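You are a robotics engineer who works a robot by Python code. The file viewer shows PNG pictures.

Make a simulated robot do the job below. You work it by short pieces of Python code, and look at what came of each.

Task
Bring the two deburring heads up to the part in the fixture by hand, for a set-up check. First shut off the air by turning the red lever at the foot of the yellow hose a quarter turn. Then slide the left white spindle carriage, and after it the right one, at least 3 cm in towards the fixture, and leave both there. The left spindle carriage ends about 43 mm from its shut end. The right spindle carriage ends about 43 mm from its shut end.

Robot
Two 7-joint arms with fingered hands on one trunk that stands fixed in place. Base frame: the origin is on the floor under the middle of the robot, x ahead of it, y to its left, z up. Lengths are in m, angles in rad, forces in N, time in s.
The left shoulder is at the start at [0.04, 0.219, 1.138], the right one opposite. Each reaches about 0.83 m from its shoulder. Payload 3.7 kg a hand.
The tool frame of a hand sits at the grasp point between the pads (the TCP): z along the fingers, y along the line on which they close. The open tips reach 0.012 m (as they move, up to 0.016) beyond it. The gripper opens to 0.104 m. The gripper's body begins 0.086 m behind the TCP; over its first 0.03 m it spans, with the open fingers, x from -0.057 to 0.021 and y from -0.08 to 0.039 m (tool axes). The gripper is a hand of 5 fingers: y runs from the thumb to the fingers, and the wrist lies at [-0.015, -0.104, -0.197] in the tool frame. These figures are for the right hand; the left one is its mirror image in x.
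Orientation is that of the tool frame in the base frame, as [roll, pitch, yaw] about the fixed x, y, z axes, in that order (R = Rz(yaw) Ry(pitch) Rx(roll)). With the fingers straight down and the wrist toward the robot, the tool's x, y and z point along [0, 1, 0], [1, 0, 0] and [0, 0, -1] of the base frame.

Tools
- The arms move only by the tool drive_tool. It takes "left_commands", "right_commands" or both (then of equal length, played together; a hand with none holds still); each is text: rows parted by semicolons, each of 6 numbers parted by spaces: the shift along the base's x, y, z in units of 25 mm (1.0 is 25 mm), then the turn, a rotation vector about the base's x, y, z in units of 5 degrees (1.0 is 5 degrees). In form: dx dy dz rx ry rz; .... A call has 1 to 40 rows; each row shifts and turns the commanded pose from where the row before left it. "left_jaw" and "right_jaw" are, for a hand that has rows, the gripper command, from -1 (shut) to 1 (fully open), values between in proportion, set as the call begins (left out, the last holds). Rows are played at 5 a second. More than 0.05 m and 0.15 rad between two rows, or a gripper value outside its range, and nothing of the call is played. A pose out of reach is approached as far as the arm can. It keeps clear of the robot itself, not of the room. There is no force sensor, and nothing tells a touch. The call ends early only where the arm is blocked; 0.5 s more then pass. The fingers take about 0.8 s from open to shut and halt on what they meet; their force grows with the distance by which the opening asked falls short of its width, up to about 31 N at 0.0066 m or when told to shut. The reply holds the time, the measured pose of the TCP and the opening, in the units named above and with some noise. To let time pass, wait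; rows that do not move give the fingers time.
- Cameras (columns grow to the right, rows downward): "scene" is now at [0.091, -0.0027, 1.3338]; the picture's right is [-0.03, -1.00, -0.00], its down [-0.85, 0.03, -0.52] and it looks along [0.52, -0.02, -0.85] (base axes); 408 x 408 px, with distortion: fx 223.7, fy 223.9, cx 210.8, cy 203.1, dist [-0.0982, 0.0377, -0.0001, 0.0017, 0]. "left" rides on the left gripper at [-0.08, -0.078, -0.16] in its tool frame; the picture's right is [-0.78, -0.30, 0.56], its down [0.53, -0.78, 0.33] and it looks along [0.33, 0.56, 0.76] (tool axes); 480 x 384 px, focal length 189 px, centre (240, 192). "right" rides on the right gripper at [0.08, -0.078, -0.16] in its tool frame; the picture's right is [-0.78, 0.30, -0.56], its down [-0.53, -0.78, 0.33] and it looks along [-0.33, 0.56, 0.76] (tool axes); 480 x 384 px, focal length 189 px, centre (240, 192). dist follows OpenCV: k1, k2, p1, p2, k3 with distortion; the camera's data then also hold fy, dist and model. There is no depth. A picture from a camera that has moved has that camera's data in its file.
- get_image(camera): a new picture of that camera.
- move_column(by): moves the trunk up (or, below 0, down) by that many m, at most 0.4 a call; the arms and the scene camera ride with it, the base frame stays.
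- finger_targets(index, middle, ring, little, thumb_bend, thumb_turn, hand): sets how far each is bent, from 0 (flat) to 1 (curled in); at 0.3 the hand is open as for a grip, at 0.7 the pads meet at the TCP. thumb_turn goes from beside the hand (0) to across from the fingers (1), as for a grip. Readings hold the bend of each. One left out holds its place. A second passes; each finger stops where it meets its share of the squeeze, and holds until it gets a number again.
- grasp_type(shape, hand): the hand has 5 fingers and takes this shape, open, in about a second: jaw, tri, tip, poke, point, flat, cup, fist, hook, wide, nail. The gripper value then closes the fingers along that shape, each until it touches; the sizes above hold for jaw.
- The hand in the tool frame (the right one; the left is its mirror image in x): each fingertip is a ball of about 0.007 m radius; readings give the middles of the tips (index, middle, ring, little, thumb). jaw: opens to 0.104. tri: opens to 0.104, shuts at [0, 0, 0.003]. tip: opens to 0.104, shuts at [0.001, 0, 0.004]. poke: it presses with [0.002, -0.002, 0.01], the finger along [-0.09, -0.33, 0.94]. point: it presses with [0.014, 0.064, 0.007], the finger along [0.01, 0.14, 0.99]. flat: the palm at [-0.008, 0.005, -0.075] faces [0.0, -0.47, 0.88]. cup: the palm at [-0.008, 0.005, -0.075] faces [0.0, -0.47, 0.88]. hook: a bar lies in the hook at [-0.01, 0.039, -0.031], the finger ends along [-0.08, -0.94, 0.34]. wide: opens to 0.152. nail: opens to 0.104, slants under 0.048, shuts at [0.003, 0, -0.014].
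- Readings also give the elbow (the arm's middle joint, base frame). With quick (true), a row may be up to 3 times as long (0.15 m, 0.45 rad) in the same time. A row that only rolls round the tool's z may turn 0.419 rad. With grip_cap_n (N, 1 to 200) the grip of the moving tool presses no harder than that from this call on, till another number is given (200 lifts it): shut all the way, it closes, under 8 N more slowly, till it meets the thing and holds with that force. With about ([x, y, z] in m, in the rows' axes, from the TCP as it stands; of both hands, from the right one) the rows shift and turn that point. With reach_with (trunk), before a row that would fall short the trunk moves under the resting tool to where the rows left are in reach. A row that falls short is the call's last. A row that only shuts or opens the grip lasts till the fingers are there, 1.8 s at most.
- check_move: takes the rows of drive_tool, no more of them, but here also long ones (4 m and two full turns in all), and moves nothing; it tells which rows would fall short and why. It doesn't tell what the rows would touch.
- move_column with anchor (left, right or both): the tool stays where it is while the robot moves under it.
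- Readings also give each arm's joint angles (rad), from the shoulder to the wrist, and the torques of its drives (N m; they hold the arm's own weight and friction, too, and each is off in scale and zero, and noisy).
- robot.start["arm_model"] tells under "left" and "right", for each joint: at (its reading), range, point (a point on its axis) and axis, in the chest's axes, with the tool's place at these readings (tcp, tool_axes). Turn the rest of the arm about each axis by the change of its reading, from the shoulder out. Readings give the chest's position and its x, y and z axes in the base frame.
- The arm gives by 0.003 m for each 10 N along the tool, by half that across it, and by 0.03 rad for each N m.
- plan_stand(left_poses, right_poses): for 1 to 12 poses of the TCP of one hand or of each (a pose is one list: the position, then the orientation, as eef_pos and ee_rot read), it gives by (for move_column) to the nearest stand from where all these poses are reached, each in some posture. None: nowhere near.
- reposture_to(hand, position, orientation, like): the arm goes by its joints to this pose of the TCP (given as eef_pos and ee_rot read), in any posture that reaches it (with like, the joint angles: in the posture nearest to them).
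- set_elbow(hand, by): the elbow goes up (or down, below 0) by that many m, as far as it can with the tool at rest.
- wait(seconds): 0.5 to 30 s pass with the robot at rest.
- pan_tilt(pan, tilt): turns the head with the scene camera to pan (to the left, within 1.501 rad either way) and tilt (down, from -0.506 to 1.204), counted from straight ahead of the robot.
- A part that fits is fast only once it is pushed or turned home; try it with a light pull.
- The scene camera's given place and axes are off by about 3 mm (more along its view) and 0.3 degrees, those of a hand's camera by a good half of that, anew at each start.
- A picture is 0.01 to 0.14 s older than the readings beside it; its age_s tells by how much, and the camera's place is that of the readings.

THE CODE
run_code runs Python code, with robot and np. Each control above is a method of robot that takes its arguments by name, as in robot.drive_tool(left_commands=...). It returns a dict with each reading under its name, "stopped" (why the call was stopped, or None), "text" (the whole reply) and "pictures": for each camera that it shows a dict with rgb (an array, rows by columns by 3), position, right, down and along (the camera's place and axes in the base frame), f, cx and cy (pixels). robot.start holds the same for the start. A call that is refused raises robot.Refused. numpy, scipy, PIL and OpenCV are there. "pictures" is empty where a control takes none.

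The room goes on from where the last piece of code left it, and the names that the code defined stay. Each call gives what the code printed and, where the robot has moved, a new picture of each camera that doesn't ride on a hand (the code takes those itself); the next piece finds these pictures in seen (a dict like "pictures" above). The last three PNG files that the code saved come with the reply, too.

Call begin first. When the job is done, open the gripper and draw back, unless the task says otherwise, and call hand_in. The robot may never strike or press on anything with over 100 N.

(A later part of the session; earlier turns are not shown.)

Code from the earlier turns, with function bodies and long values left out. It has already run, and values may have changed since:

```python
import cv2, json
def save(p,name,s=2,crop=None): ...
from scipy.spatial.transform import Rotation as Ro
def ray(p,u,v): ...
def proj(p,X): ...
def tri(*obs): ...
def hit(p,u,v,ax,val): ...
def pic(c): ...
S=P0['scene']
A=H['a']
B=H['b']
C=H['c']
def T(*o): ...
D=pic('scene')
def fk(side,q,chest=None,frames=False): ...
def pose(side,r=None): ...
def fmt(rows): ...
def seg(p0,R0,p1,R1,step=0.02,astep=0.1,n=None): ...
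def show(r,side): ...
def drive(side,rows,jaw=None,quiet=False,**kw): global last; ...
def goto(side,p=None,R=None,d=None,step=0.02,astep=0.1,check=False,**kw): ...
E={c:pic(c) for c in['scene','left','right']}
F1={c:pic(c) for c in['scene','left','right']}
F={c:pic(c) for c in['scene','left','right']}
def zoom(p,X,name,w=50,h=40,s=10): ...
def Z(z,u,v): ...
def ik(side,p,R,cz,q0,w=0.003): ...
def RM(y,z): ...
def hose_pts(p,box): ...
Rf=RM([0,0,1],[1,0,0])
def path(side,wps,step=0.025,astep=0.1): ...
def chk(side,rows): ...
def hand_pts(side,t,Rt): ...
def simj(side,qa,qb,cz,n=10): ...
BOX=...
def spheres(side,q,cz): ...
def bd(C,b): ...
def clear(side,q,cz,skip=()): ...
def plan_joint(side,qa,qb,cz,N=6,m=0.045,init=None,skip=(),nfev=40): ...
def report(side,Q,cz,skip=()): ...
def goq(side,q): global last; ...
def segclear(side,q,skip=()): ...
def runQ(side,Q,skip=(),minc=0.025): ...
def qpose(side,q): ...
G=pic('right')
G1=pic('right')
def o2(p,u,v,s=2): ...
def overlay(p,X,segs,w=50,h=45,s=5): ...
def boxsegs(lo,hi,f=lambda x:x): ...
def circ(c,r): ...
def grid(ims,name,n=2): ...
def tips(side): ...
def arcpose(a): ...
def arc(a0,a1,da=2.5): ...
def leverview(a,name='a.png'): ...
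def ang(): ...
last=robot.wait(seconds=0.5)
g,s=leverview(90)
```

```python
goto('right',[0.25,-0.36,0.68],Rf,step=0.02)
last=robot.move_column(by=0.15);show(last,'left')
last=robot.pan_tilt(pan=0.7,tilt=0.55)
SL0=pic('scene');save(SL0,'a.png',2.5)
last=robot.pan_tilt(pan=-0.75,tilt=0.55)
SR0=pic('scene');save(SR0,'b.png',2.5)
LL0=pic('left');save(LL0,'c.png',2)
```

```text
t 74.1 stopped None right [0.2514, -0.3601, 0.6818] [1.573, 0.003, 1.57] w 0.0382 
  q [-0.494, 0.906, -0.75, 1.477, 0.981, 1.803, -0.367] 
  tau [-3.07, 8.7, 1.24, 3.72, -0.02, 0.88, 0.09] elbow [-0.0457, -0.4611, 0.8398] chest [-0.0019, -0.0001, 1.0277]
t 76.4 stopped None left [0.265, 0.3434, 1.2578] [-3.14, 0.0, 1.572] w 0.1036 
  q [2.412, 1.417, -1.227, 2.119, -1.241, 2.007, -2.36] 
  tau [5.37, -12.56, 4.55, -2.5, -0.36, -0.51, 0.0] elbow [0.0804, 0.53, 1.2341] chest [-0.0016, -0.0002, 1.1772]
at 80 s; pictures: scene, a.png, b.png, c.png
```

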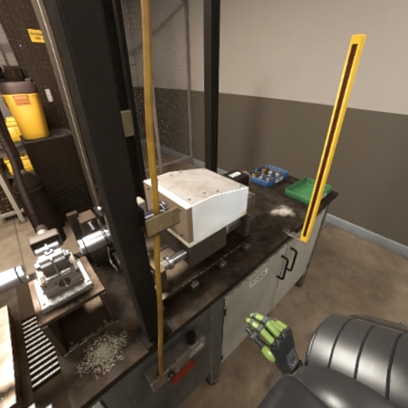

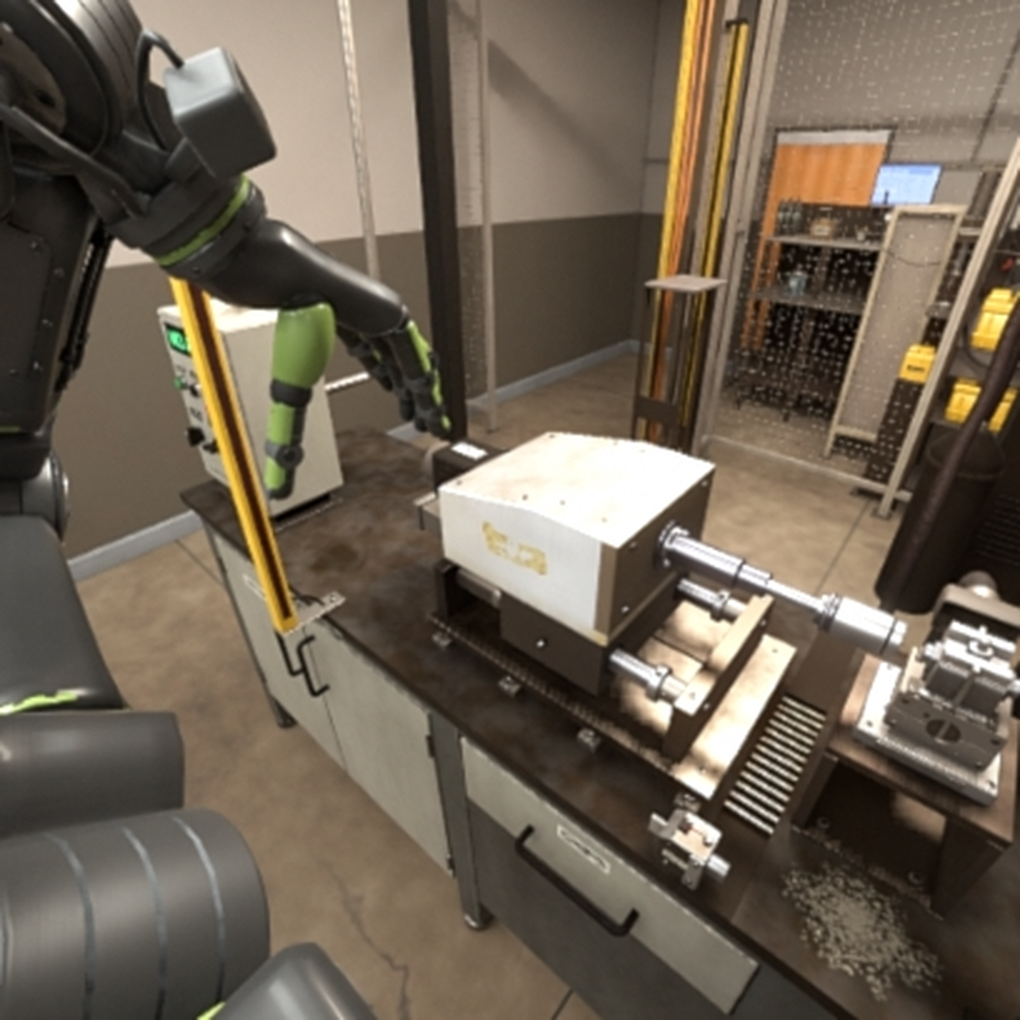

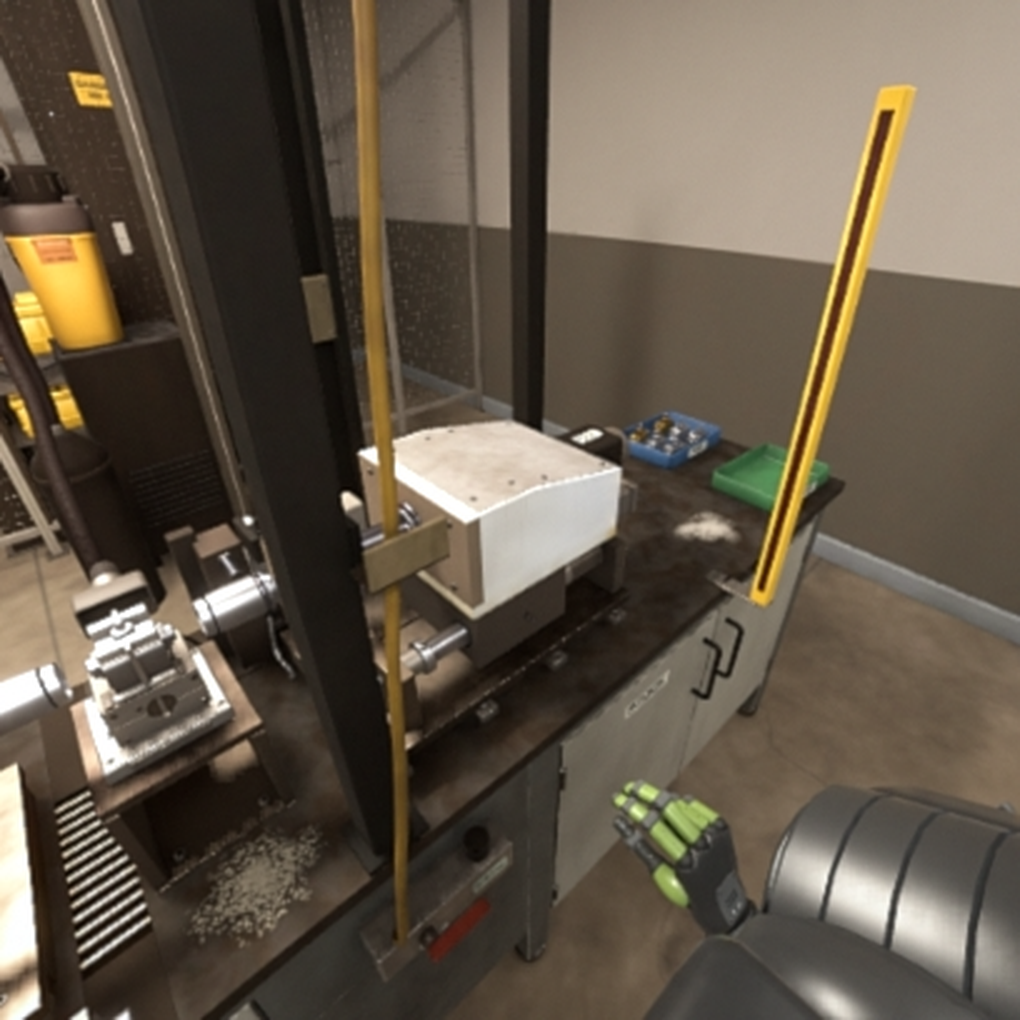

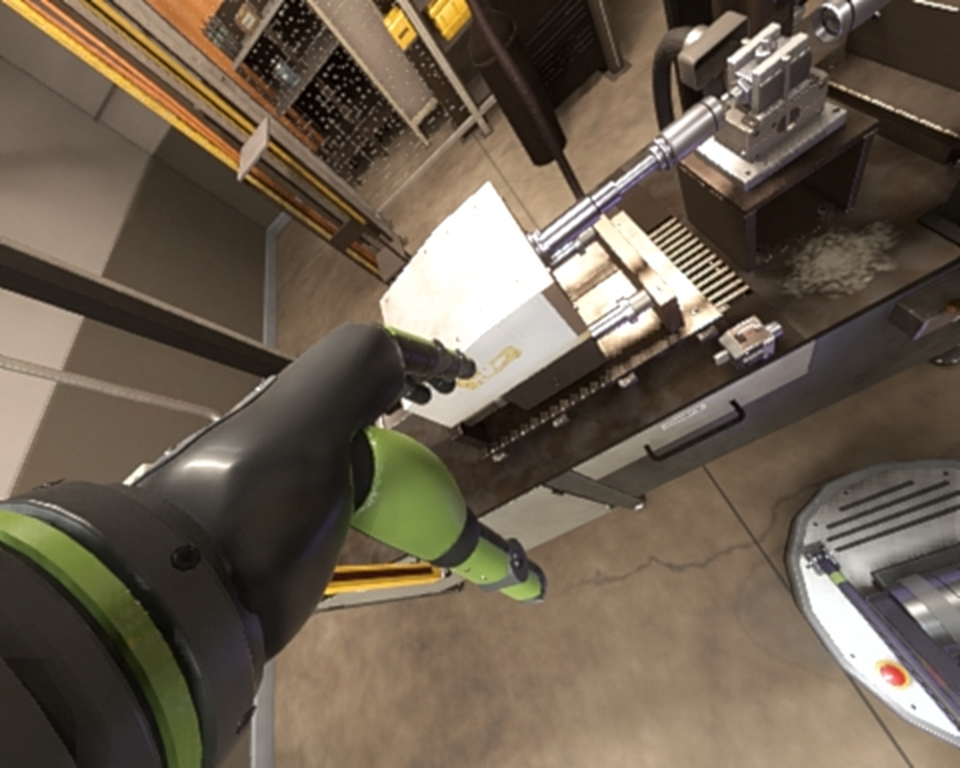

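```python
EL=E['left']
print('curtain L foot',T((SL0,287,628),(LL0,443,572),(EL,426,573)))
print('L top outer near',T((SL0,439,489),(B,373,435)))
for x in(0.486,): print(hit(*o2(SL0,439,489,2.5),0,x),hit(*o2(B,373,435,2.5),0,x),'bottom',hit(*o2(SL0,446,556,2.5),0,x),hit(*o2(B,385,507,2.5),0,x),hit(*o2(LL0,451,428),0,x),hit(*o2(EL,434,421),0,x))
print('L bottom outer near',T((SL0,446,556),(B,385,507),(LL0,451,428),(EL,434,421)))
print('L top outer far',T((SL0,548,433),(B,490,376),(LL0,381,302),(EL,362,291)))
print('L motor label',T((SL0,470,451),(B,404,397)))
print('R top outer near',T((SR0,621,467),(A,716,420),(F1['scene'],0,0)) if 0 else T((SR0,621,467),(A,716,420),(D,853,8)))
print('R bottom outer near',T((SR0,615,533),(A,703,490),(D,807,125),(F['scene'],950,118)))
print('R top outer far',T((SR0,510,421),(E['scene'],812,218),(E['right'],639,306)))
print('R motor label',T((SR0,587,436),(E['scene'],901,259),(A,682,386)))
print('R curtain top',T((SR0,897,90),(G1,757,264),(G,721,237)))
save(SL0,'a.png',10,(155,160,255,260));save(SR0,'b.png',10,(185,150,285,250))
```

```text
curtain L foot (array([0.32 , 0.721, 0.831]), [0.0038, 0.002, 0.0031])
L top outer near (array([0.478, 0.532, 1.069]), [0.0001, 0.0001])
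[0.486 0.541 1.062] [0.486 0.542 1.063] bottom [0.486 0.54  0.958] [0.486 0.543 0.958] [0.486 0.543 0.954] [0.486 0.54  0.959]
L bottom outer near (array([0.484, 0.539, 0.959]), [0.0013, 0.0007, 0.0018, 0.0012])
L top outer far (array([0.707, 0.537, 1.066]), [0.0021, 0.0029, 0.0006, 0.0004])
L motor label (array([0.568, 0.568, 1.077]), [0.0008, 0.0008])
R top outer near (array([ 0.504, -0.63 ,  1.053]), [0.0011, 0.0014, 0.0022])
R bottom outer near (array([ 0.485, -0.608,  0.96 ]), [0.0015, 0.0005, 0.0021, 0.0009])
R top outer far (array([ 0.69 , -0.589,  1.077]), [0.0002, 0.0006, 0.0003])
R motor label (array([ 0.616, -0.687,  1.047]), [0.0008, 0.0013, 0.0021])
R curtain top (array([ 0.327, -0.811,  1.496]), [0.0012, 0.0013, 0.0005])
at 80 s; pictures: a.png, b.png
```

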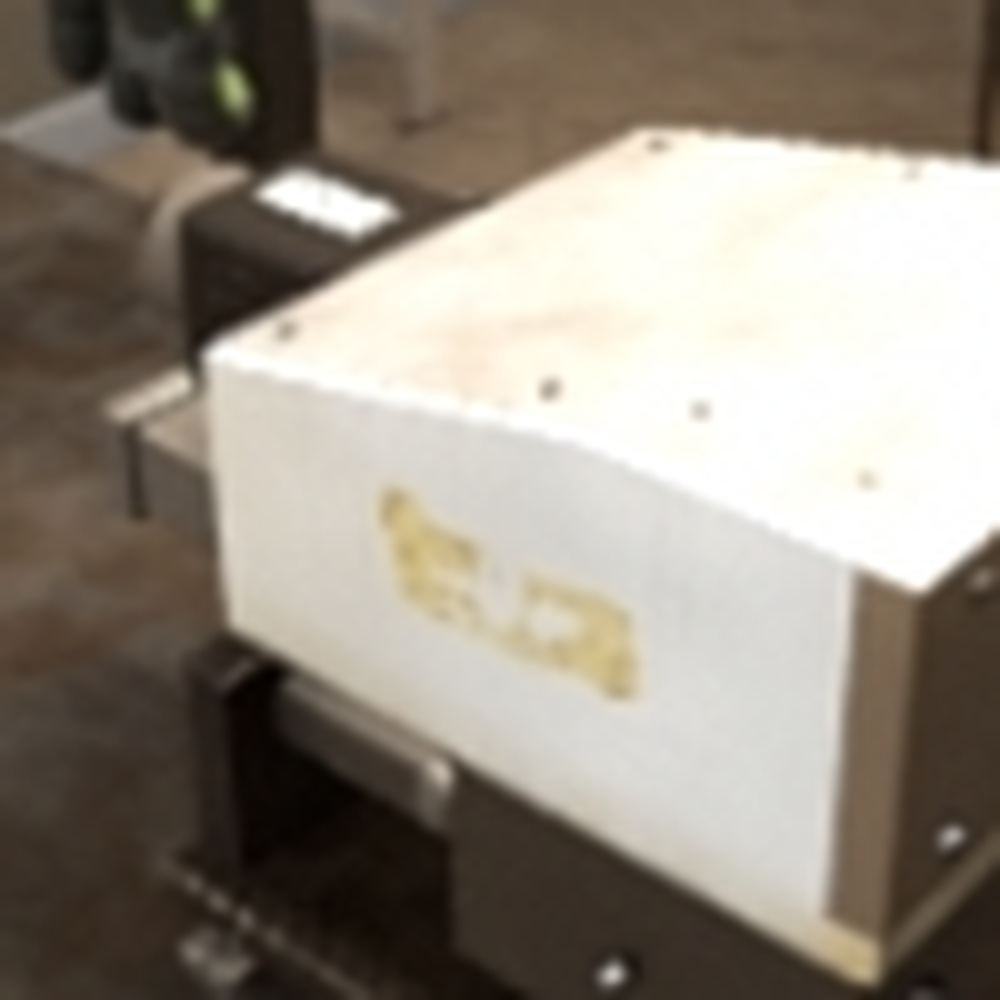

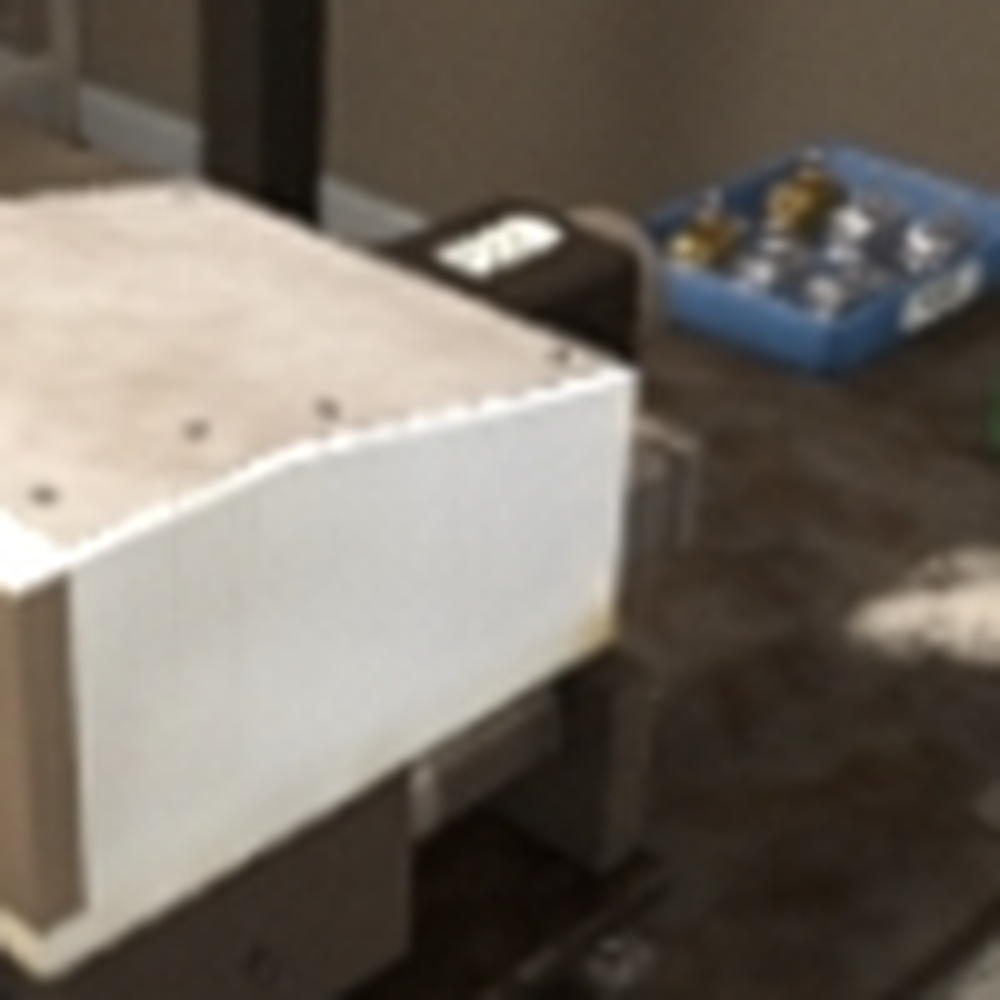

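```python
BOX['carL']=([0.484,0.275,0.85],[0.71,0.542,1.11]);BOX['carR']=([0.484,-0.61,0.85],[0.71,-0.34,1.11])
BOX['motL']=([0.55,0.54,0.9],[0.66,0.70,1.06]);BOX['motR']=([0.55,-0.77,0.9],[0.66,-0.6,1.06])
BOX['curtL']=([0.30,0.705,0.79],[0.35,0.765,1.52]);BOX['curtR']=([0.30,-0.835,0.79],[0.35,-0.775,1.52])
cz=last['chest position'][2]
def Rpush(side,yaw,pitch=0):
    sg=1 if side=='left' else -1
    return Ro.from_rotvec([0,0,-sg*np.radians(yaw)])*Ro.from_rotvec([0,np.radians(pitch),0])*RM([0,sg,0],[1,0,0])
for yaw,pitch in[(20,0),(30,0),(30,20),(40,20)]:
    R=Rpush('left',yaw,pitch)
    q,e1,e2=ik('left',np.array([0.50,0.54,1.02]),R,cz,np.array([0.5,0.7,-0.5,1.6,0,0,0.]))
    pts=fk('left',q,[0,0,cz])[2]
    print(yaw,pitch,q,round(e1,4),round(e2,3),'elb',pts[3],'wr',pts[5],clear('left',q,cz,('carL',)))
RL=Rpush('left',30,10)
rows=path('left',[([0.36,0.42,1.22],None),([0.42,0.54,1.16],RL)]);chk('left',rows)
```

```text
20 0 [ 0.008  0.403  0.691  1.784  0.914 -0.537  1.061] 0.0001 0.0 elb [0.056 0.356 0.891] wr [0.279 0.509 1.005] ('motL', np.float64(0.015))
30 0 [-0.029  0.537  0.681  1.661  1.357 -0.576  0.764] 0.0001 0.0 elb [0.046 0.393 0.911] wr [0.277 0.548 1.005] ('motL', np.float64(0.006))
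30 20 [ 0.055  0.605  0.698  1.759  0.944 -0.933  0.974] 0.0001 0.0 elb [0.068 0.411 0.926] wr [0.283 0.545 1.073] ('motL', np.float64(0.006))
40 20 [ 0.06   0.705  0.688  1.609  1.246 -0.962  0.737] 0.0001 0.0 elb [0.068 0.435 0.946] wr [0.287 0.582 1.073] ('motL', np.float64(-0.003))
23 every row is in reach
left fingertips at the last pose, as now bent (base frame): [[0.452, 0.589, 1.166], [0.451, 0.591, 1.149], [0.446, 0.595, 1.133], [0.426, 0.603, 1.121], [0.392, 0.489, 1.16]]
at 80 s; pictures: scene
```

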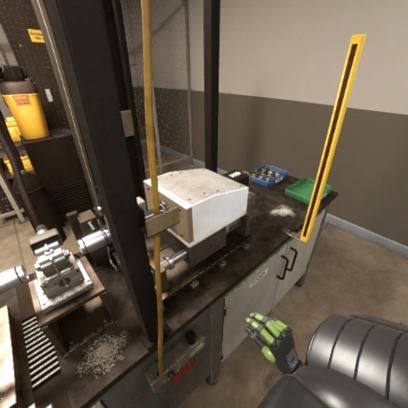

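```python
LOC=np.array([[-0.015,-0.104,-0.197,0.065],[-0.015,-0.068,-0.15,0.045],[-0.015,-0.03,-0.11,0.042],[-0.017,0.01,-0.085,0.04],[0,0.05,-0.05,0.022],[-0.035,0.05,-0.05,0.022],[0,0.06,0,0.014],[-0.035,0.06,-0.005,0.018],[0,-0.06,0,0.012],[0,-0.05,-0.04,0.018],[0.085,-0.085,-0.172,0.03]])
def rowsclear(side,rows,skip=()):
    p,R=pose(side);best=('',9,0);loc=LOC.copy()
    if side=='left':loc[:,0]*=-1
    for i,r in enumerate(rows):
        p=p+np.array(r[:3])*0.025;R=Ro.from_rotvec(np.array(r[3:])*np.radians(5))*R
        C=np.c_[p+R.apply(loc[:,:3]),loc[:,3]]
        for k,b in BOX.items():
            if k in skip: continue
            d=bd(C,b)
            if d.min()<best[1]:best=(k,round(float(d.min()),3),i,int(d.argmin()))
    return best
print(rowsclear('left',rows))
last=robot.pan_tilt(pan=0.7,tilt=0.55)
if rowsclear('left',rows)[1]>0.03: drive('left',rows)
L1=pic('left');save(L1,'a.png',2)
```

```text
('carL', 0.053, 20, 7)
t 87.7 stopped None left [0.4197, 0.5401, 1.1606] [-3.104, 1.404, 2.653] w 0.1037 
  q [2.203, 2.114, -1.892, 1.993, -1.82, 0.473, -1.621] 
  tau [2.54, -12.84, 7.66, 0.97, -0.13, -1.57, -0.05] elbow [-0.0756, 0.4976, 1.0878] chest [-0.0012, 0.0005, 1.1787]
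at 88 s; pictures: scene, a.png
```

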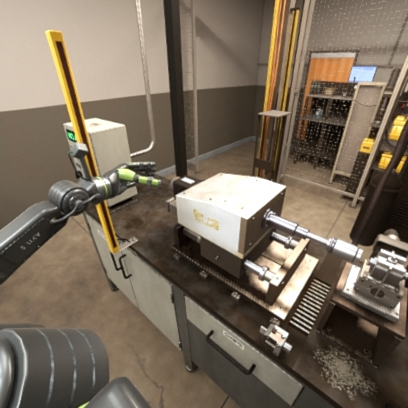

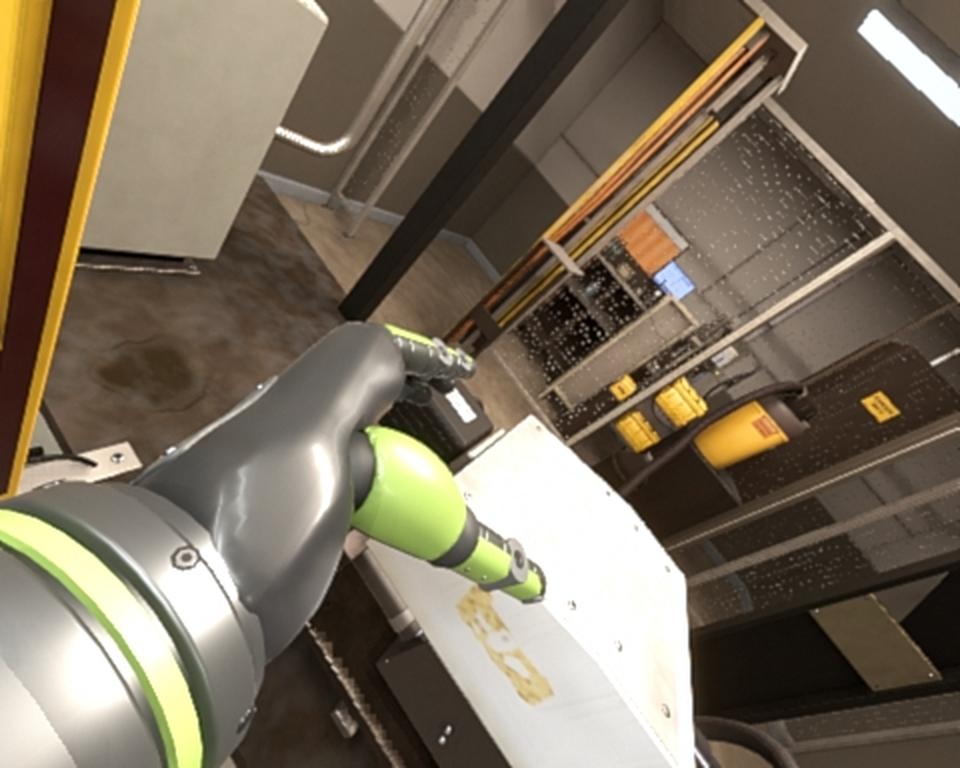

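```python
last=robot.grasp_type(shape='hook',hand='left');print(last['left_fingertips'],last['left_bend'])
rows=path('left',[([0.43,0.58,1.0],RL)]);chk('left',rows);print(rowsclear('left',rows))
if rowsclear('left',rows)[1]>0.02: drive('left',rows)
L2=pic('left');save(L2,'a.png',2);print(tips('left'))
save(pic('scene'),'b.png',6,(90,140,270,310))
```

```text
[[-0.0081, 0.0362, -0.0139], [0.011, 0.0419, -0.0078], [0.0284, 0.0334, -0.0147], [0.0468, 0.0231, -0.0291], [-0.0485, 0.0498, -0.0436]] [0.55, 0.48, 0.56, 0.65, 0.75, 0.13]
7 every row is in reach
left fingertips at the last pose, as now bent (base frame): [[0.438, 0.618, 1.01], [0.442, 0.621, 0.99], [0.43, 0.619, 0.975], [0.41, 0.619, 0.958], [0.426, 0.64, 1.055]]
('curtL', 0.034, 6, 3)
t 91.2 stopped None left [0.432, 0.5806, 0.998] [3.129, 1.393, 2.608] w 0.0397 
  q [2.519, 2.264, -2.402, 1.691, -1.286, 0.284, -2.519] 
  tau [3.25, -16.98, 7.31, 2.26, 0.18, -0.84, -0.12] elbow [-0.0582, 0.4682, 1.0134] chest [-0.001, 0.0005, 1.1784]
[[0.435 0.617 1.009]
 [0.44  0.618 0.989]
 [0.43  0.617 0.974]
 [0.41  0.618 0.956]
 [0.427 0.639 1.054]]
at 91 s; pictures: scene, a.png, b.png
```

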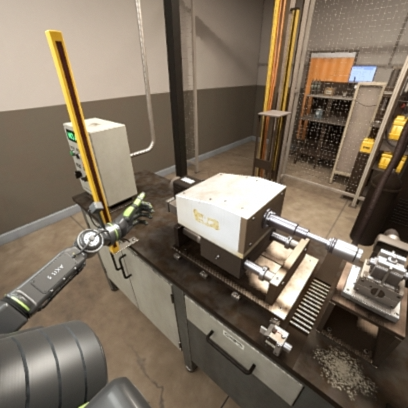

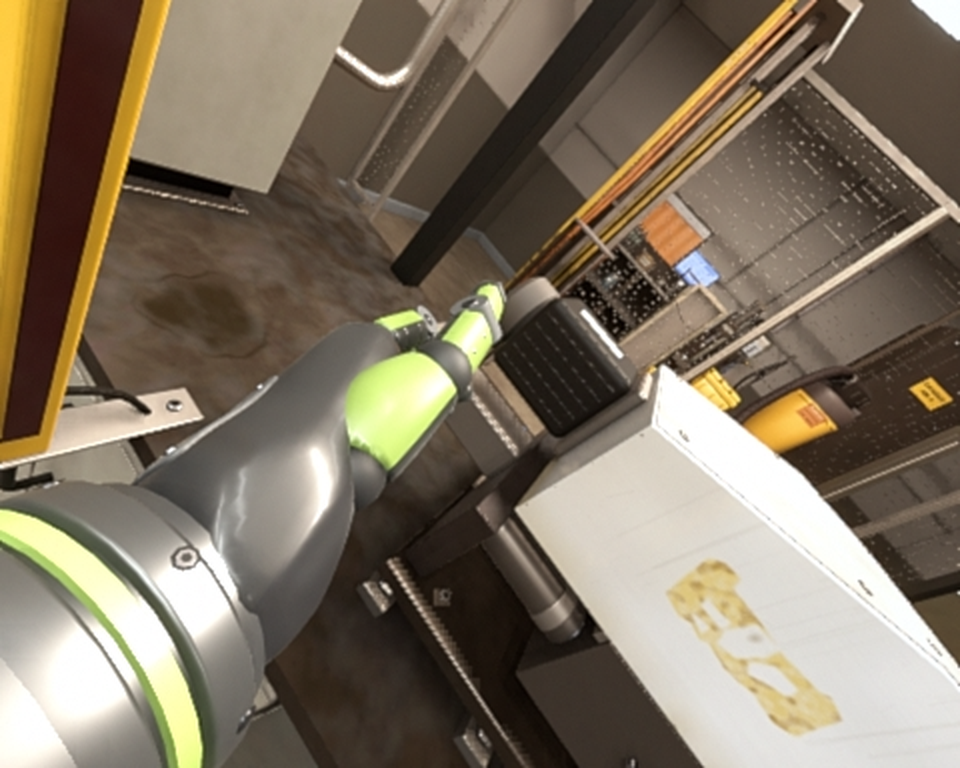

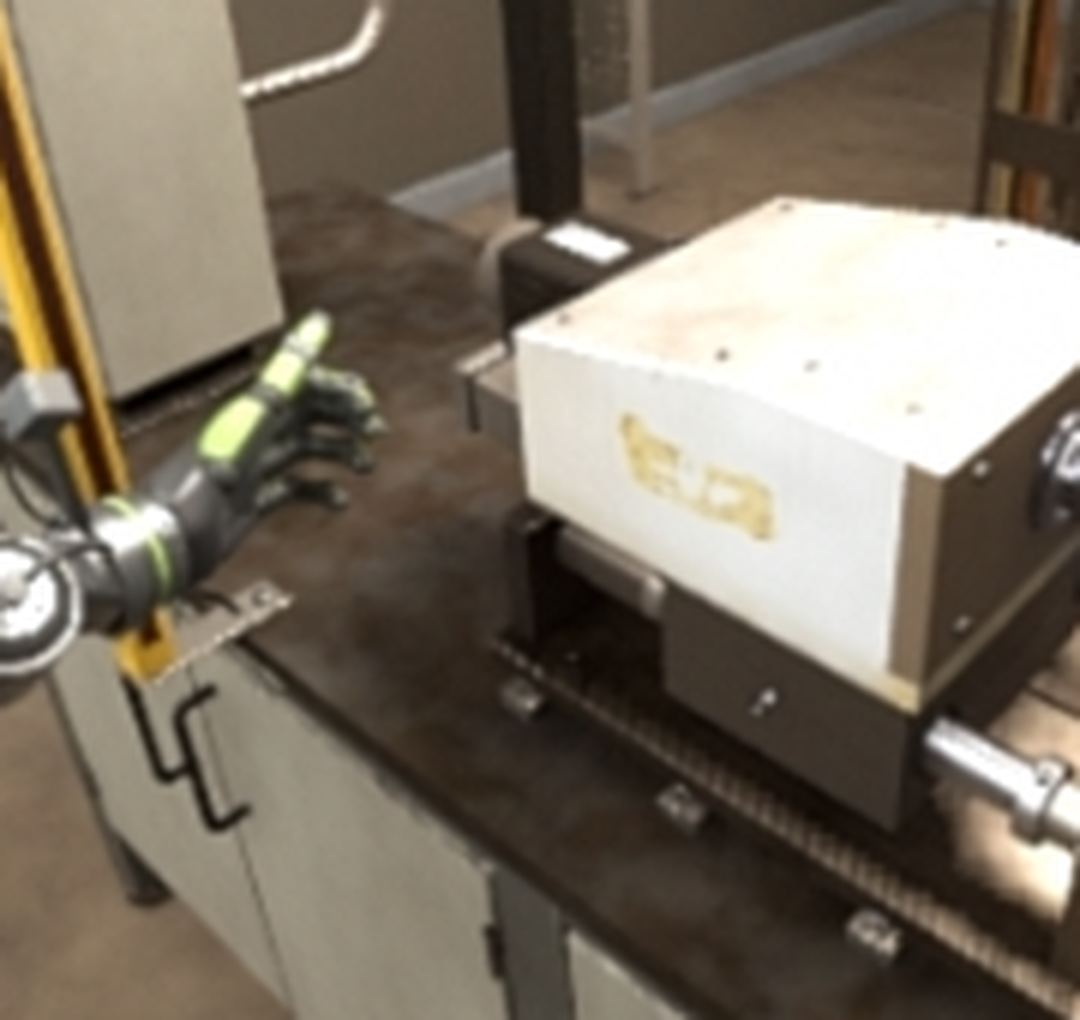

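```python
def projN(p,X):
    d=X-p['position'];c=np.stack([d@p['right'],d@p['down'],d@p['along']],-1)
    x=c[...,0]/c[...,2];y=c[...,1]/c[...,2]
    if 'dist' in p:
        k1,k2,p1,p2,k3=p['dist'];r2=x*x+y*y;f=1+k1*r2+k2*r2*r2
        x,y=x*f+2*p1*x*y+p2*(r2+2*x*x),y*f+p1*(r2+2*y*y)+2*p2*x*y
    return (p['cx']+p['f']*x).astype(np.float32),(p['cy']+p.get('fy',p['f'])*y).astype(np.float32)
def rect(p,x,y0,y1,z0,z1,res=0.0005,ticks=True,gain=1.0):
    ys=np.arange(y1,y0,-res);zs=np.arange(z1,z0,-res)
    Y,Zz=np.meshgrid(ys,zs);u,v=projN(p,np.stack([np.full_like(Y,x),Y,Zz],-1))
    im=cv2.remap(p['rgb'],u,v,cv2.INTER_CUBIC)
    if gain!=1: im=(255*(im/255.)**(1/gain)).astype(np.uint8)
    if ticks:
        im=im.copy()
        for y in np.arange(np.ceil(y0*100),y1*100):
            c=int(round((y1-y/100)/res));big=int(round(y))%5==0
            cv2.line(im,(c,0),(c,14 if big else 7),(0,255,255),1)
            if big: cv2.putText(im,'%.2f'%(y/100),(c-16,28),0,0.42,(0,255,255),1)
    return im
last=robot.pan_tilt(pan=0.6,tilt=0.7)
SLref=[pic('scene') for i in range(3)]
ims=[rect(p,0.486,0.15,0.62,0.86,1.10,gain=1.4) for p in(SLref[0],L2)]
grid(ims,'a.png',1)
print('motor corner',T((L2,562,298),(L1,447,380),(SL0,434,456)))
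print('motor label',T((L2,602,333),(L1,461,406),(SL0,470,451)))
print('nipple',T((L1,445,735),(SL0,541,644),(B,491,587),(S,165,409),(EL,544,372),(C,138,884)))
save(L2,'b.png',8,(230,250,340,360))
```

```text
motor corner (array([0.566, 0.63 , 1.058]), [0.0117, 0.0202, 0.0098])
motor label (array([0.598, 0.597, 1.053]), [0.0038, 0.0046, 0.0034])
nipple (array([0.478, 0.363, 0.915]), [0.0008, 0.0026, 0.0008, 0.0032, 0.001, 0.0007])
at 92 s; pictures: scene, a.png, b.png
```

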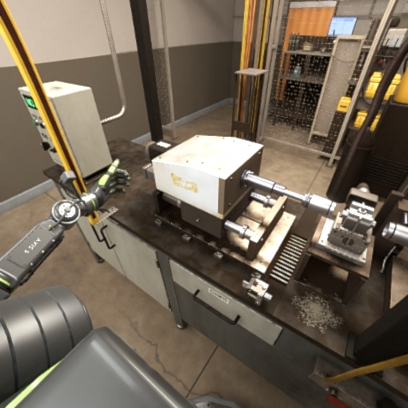

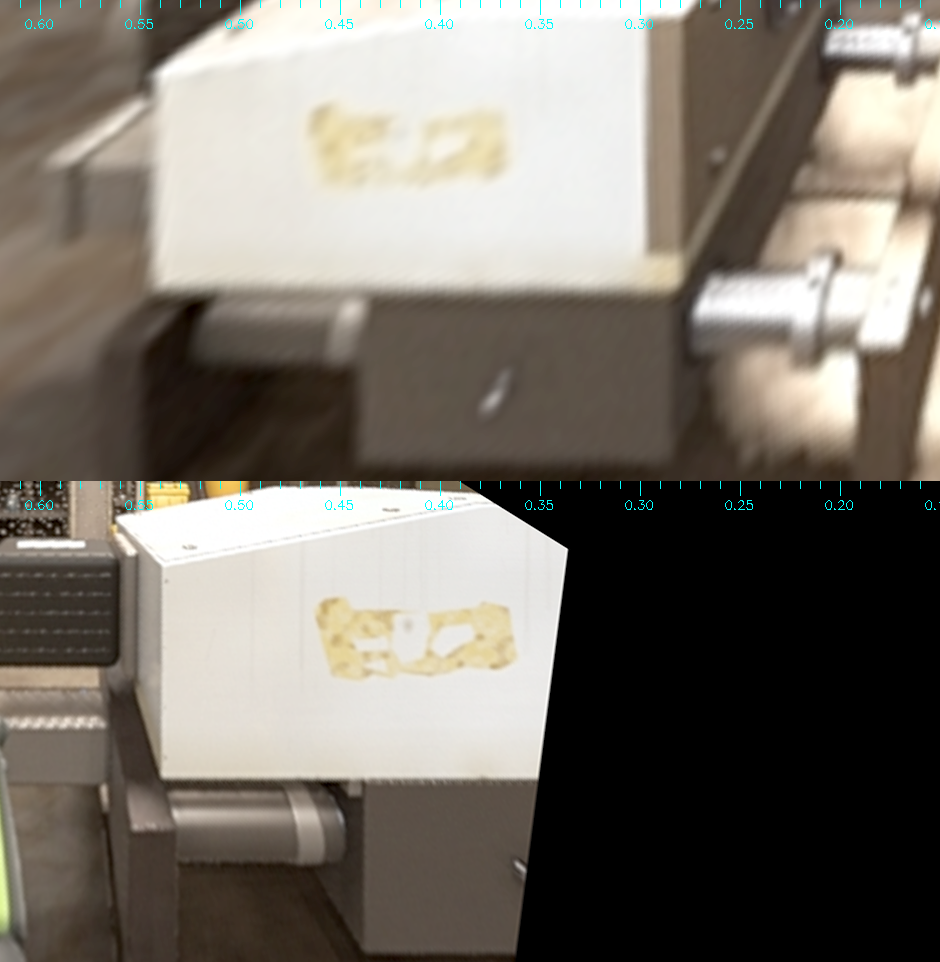

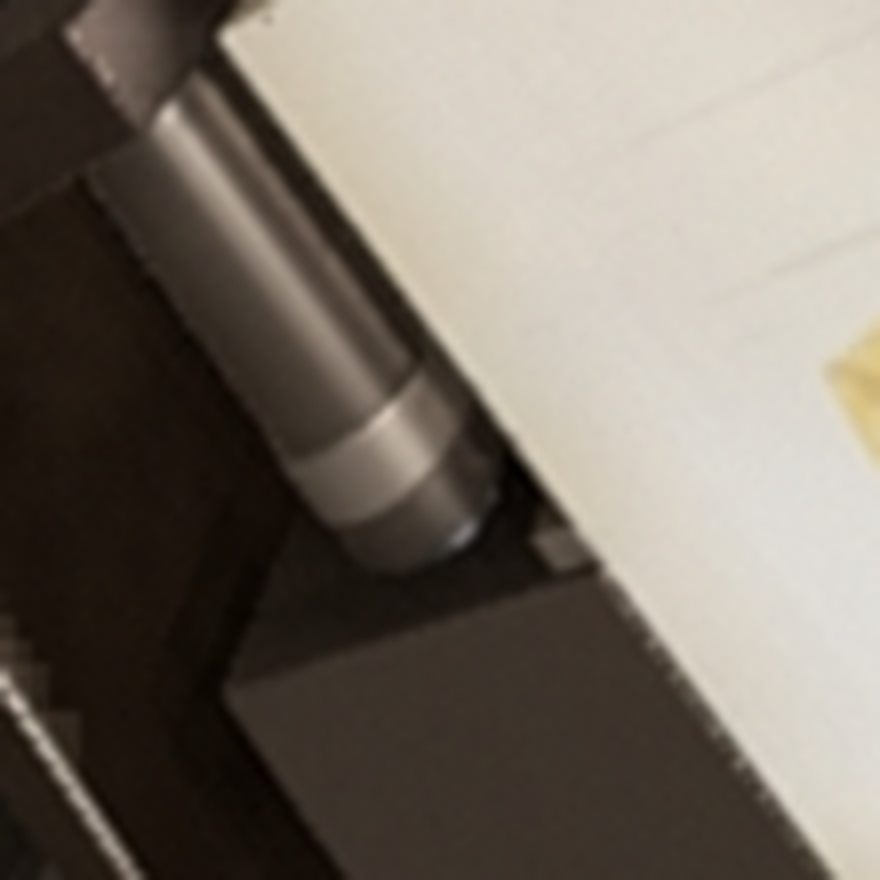

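```python
last=robot.finger_targets(little=0.56,hand='left');print(last['left_fingertips'])
rows=path('left',[([0.45,0.545,1.022],RL),([0.508,0.535,1.022],RL)],0.01);chk('left',rows+[[0,-2,0,0,0,0]]*2)
drive('left',rows);print(tips('left'))
L3=pic('left');save(L3,'a.png',2)
save(pic('scene'),'b.png',6,(80,100,260,270))
grid([rect(p,0.512,0.15,0.35,0.87,0.97,res=0.00025) for p in(S,C,SLref[0],E['scene'])],'c.png',1)
```

```text
[[-0.0076, 0.0335, -0.0174], [0.011, 0.0369, -0.01], [0.0276, 0.0309, -0.0154], [0.0463, 0.0118, -0.0199], [-0.0489, 0.0481, -0.0425]]
13 every row is in reach
left fingertips at the last pose, as now bent (base frame): [[0.51, 0.47, 1.034], [0.515, 0.472, 1.014], [0.505, 0.471, 0.998], [0.489, 0.459, 0.981], [0.502, 0.492, 1.079]]
t 96.8 stopped None left [0.5074, 0.5344, 1.0214] [3.14, 1.4, 2.612] w 0.0356 
  q [1.922, 1.707, -2.346, 1.71, -1.122, -0.323, -2.189] 
  tau [5.74, -7.26, 8.35, 0.33, -0.17, -1.21, -0.12] elbow [0.0194, 0.5352, 1.1611] chest [-0.0007, 0.0002, 1.1842]
[[0.511 0.571 1.032]
 [0.516 0.572 1.012]
 [0.506 0.571 0.997]
 [0.504 0.568 0.977]
 [0.503 0.593 1.077]]
at 97 s; pictures: scene, a.png, b.png, c.png
```

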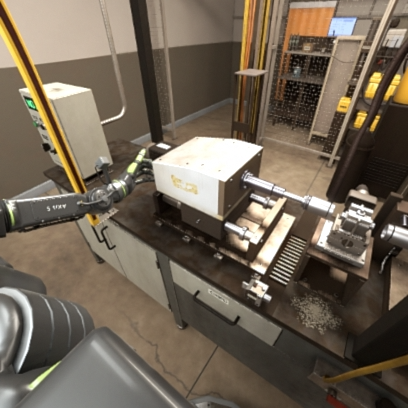

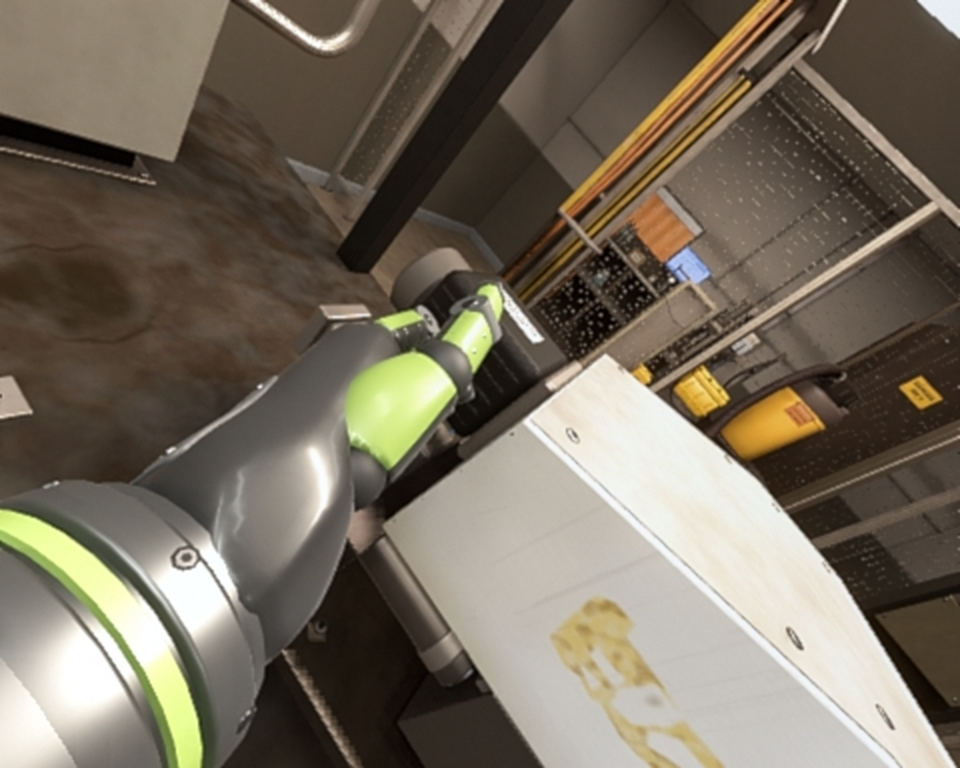

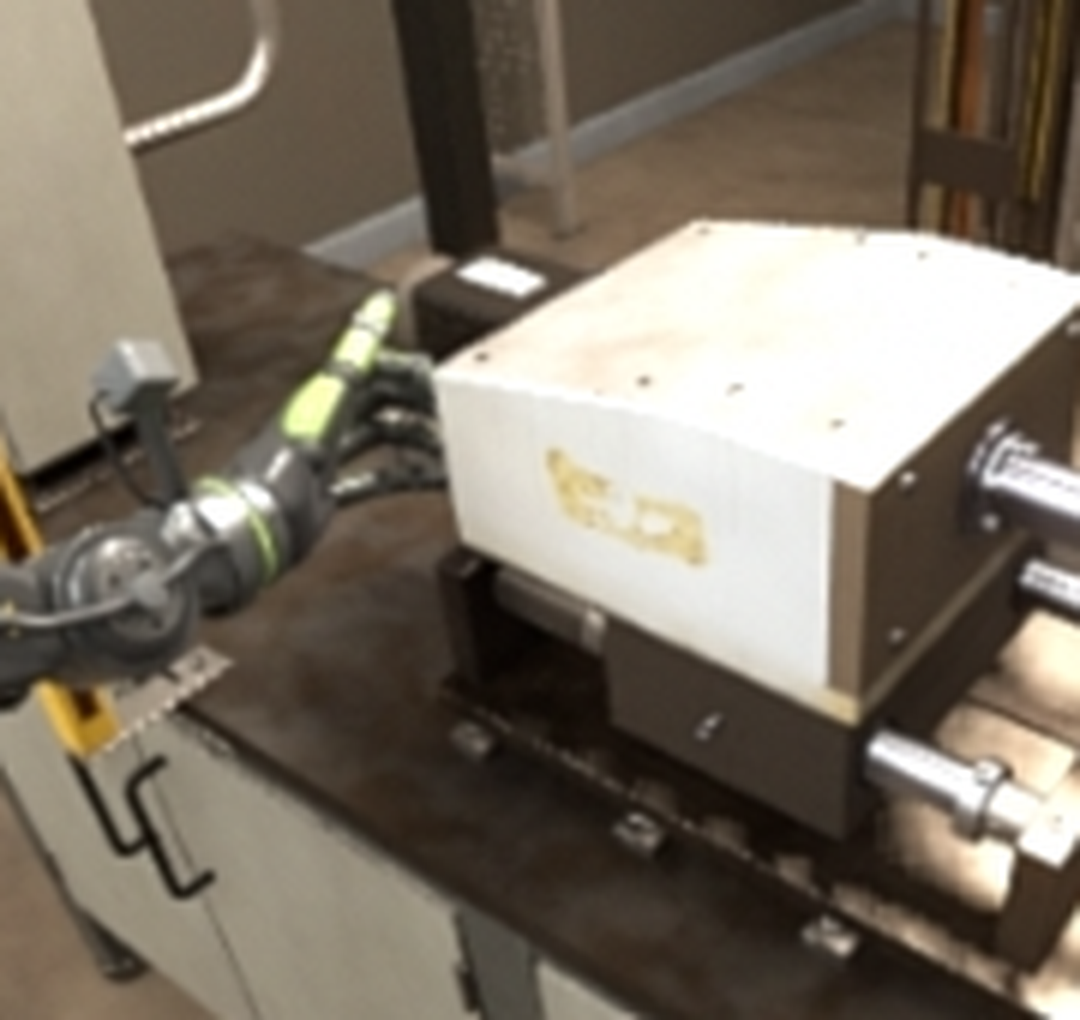

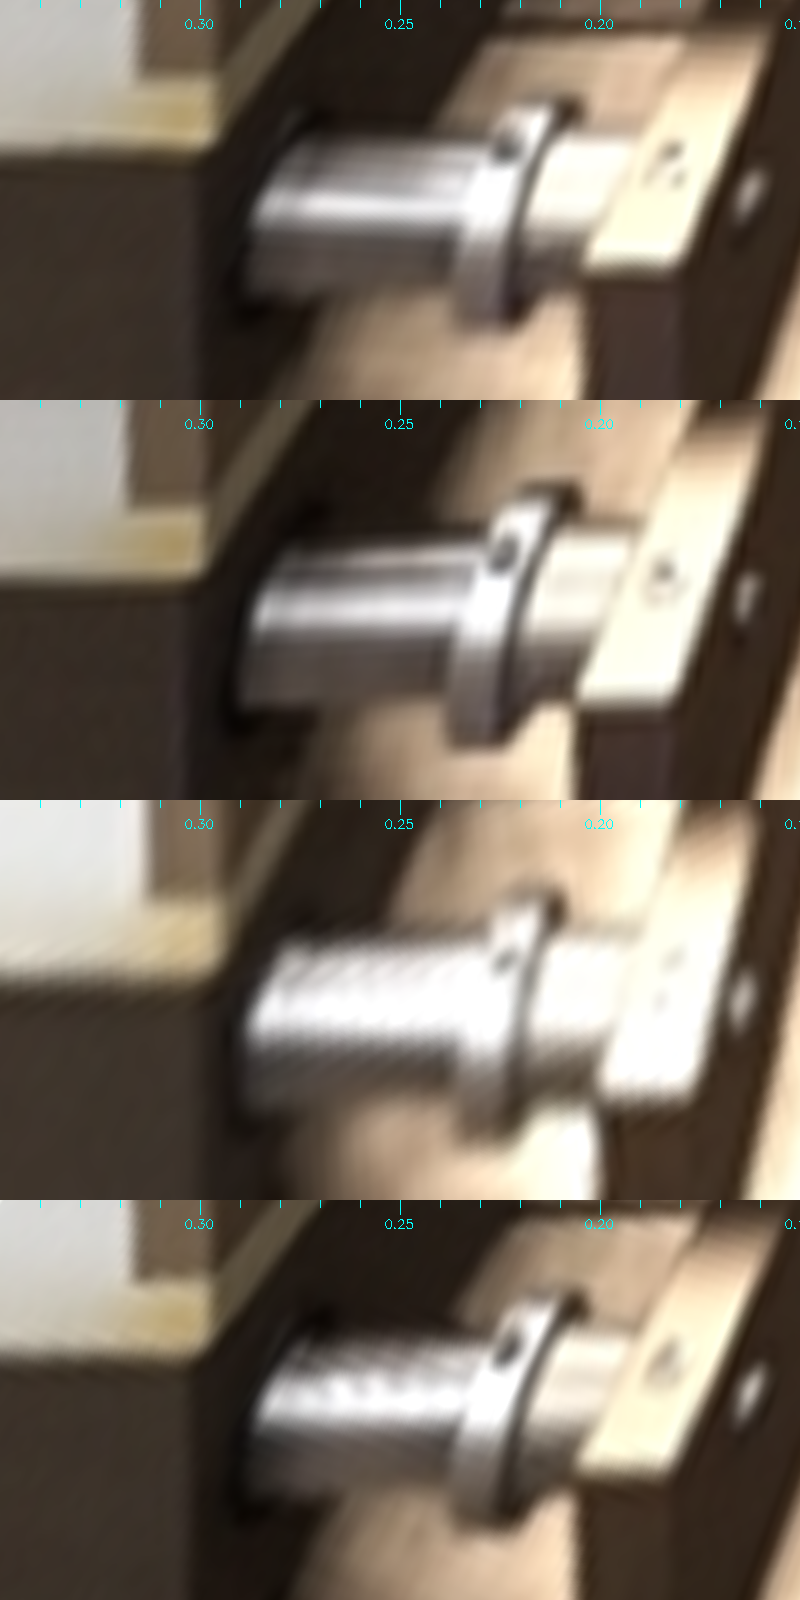

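```python
def shift(pref,pnow,x,y0,y1,z0,z1,sy=(-0.07,0.07),sz=0.008,res=0.0005):
    t=rect(pref,x,y0,y1,z0,z1,res,ticks=False).astype(np.float32)
    im=rect(pnow,x,y0+sy[0],y1+sy[1],z0-sz,z1+sz,res,ticks=False).astype(np.float32)
    m=cv2.matchTemplate(im,t,cv2.TM_CCOEFF_NORMED);_,mx,_,(c,r)=cv2.minMaxLoc(m)
    dc=0
    if 0<c<m.shape[1]-1: dc=0.5*(m[r,c-1]-m[r,c+1])/(m[r,c-1]-2*m[r,c]+m[r,c+1])
    return np.array([1000*(sy[1]-(c+dc)*res),1000*(sz-r*res),mx])
def measL(p=None,ref=None):
    p=p or pic('scene');ref=ref or SLref[0]
    a=shift(ref,p,0.485,0.35,0.48,0.99,1.06);b=shift(ref,p,0.485,0.275,0.32,0.95,1.07)
    f=shift(ref,p,0.49,0.15,0.20,0.85,0.95,(-0.01,0.01))
    print('sticker',a,'edge',b,'fixed',f,'=> %.1f %.1f'%(a[0]-f[0],b[0]-f[0]));return p
measL();measL(SLref[1])
tau0=np.array(last['left_joint torques'])
goto('left',[0.508,0.496,1.022],RL,step=0.003);print(tips('left'),last['left_bend'])
p=measL();save(pic('left'),'a.png',2)
```

```text
sticker [0.118 0.    0.995] edge [0.047 0.    0.999] fixed [0.146 0.5   0.995] => -0.0 -0.1
sticker [0.011 0.    0.998] edge [-0.002  0.     1.   ] fixed [0. 0. 1.] => 0.0 -0.0
t 99.9 stopped None left [0.5056, 0.5069, 1.023] [3.059, 1.393, 2.553] w 0.0349 
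  q [1.791, 1.691, -2.258, 1.833, -0.878, -0.443, -2.45] 
  tau [6.36, -13.99, 8.33, 6.47, -1.23, 2.21, 0.0] elbow [0.0221, 0.5348, 1.1716] chest [0.0001, 0.0054, 1.1892]
[[0.509 0.545 1.035]
 [0.515 0.546 1.015]
 [0.504 0.545 0.998]
 [0.502 0.542 0.979]
 [0.5   0.564 1.079]] [0.56, 0.52, 0.57, 0.55, 0.78, 0.13]
sticker [-0.002  0.     0.982] edge [-0.042  0.     0.999] fixed [0.163 0.5   0.99 ] => -0.2 -0.2
at 100 s; pictures: scene, a.png
```

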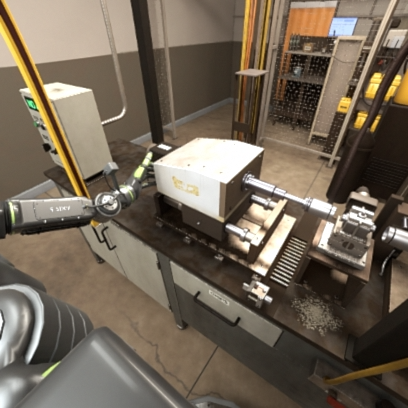

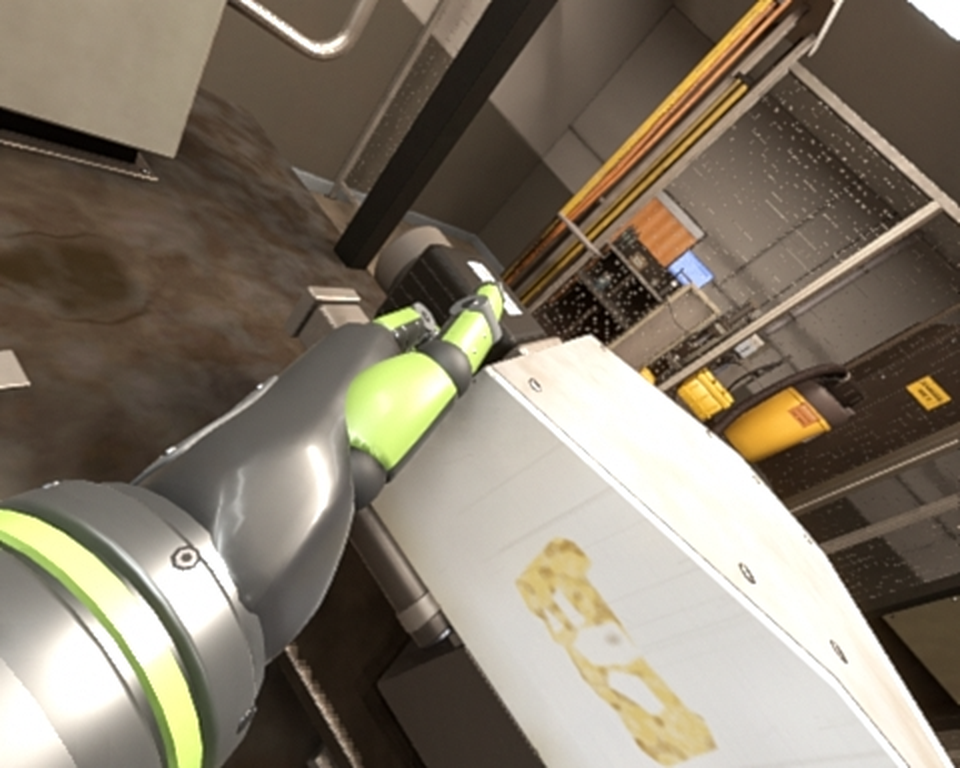

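```python
def force(side,tau0):
    q=np.array(last[side+'_joint angles']);J=np.zeros((3,7));s=1 if side=='right' else -1
    f=lambda q:(lambda t,R,p:t+R@np.array([-0.015*s,0.03,-0.015]))(*fk(side,q))
    for i in range(7):
        d=np.zeros(7);d[i]=1e-4;J[:,i]=(f(q+d)-f(q))/1e-4
    w=np.array([0.3,0.3,0.5,0.6,1,1,1])
    return np.linalg.lstsq(J.T*w[:,None],(np.array(last[side+'_joint torques'])-tau0)*w,rcond=None)[0]
print(force('left',tau0))
def push(side,mm,n=None):
    n=n or max(1,int(np.ceil(abs(mm)/2)));sg=-1 if side=='left' else 1
    drive(side,[[0,sg*mm/25/n,0,0,0,0]]*n)
    print('  F',force(side,tau0),'tips y',tips(side)[:4,1],'bend',last[side+'_bend'])
push('left',6);measL();
```

```text
[ 10.17  -13.002  -3.992]
t 101.2 stopped None left [0.5047, 0.4995, 1.0226] [3.05, 1.388, 2.543] w 0.0344 
  q [1.78, 1.686, -2.253, 1.854, -0.845, -0.466, -2.489] 
  tau [5.93, -14.14, 8.18, 6.8, -1.19, 2.68, 0.07] elbow [0.0171, 0.5368, 1.1727] chest [-0.0002, 0.005, 1.1892]
  F [ 10.576 -13.954  -4.836] tips y [0.538 0.539 0.537 0.534] bend [0.56, 0.52, 0.57, 0.55, 0.78, 0.13]
sticker [-7.441  0.     0.983] edge [-7.411  0.     0.997] fixed [0.283 0.    0.99 ] => -7.7 -7.7
at 101 s; pictures: scene
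```

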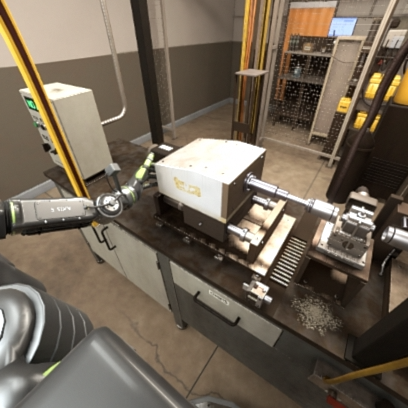

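```python
push('left',26);p=measL();save(p,'a.png',4,(130,110,400,300))
```

```text
t 104.3 stopped None left [0.5051, 0.4783, 1.0215] [3.007, 1.389, 2.507] w 0.0344 
  q [1.73, 1.663, -2.232, 1.92, -0.768, -0.552, -2.569] 
  tau [5.94, -16.01, 7.18, 8.64, -1.57, 4.14, 0.14] elbow [0.0312, 0.5378, 1.1788] chest [-0.0002, 0.0063, 1.1922]
  F [ 12.215 -18.835  -7.065] tips y [0.517 0.518 0.517 0.514] bend [0.55, 0.51, 0.56, 0.54, 0.78, 0.13]
sticker [-27.785   0.      0.982] edge [-27.807   0.      0.998] fixed [0.393 0.    0.974] => -28.2 -28.2
at 104 s; pictures: scene, a.png
```

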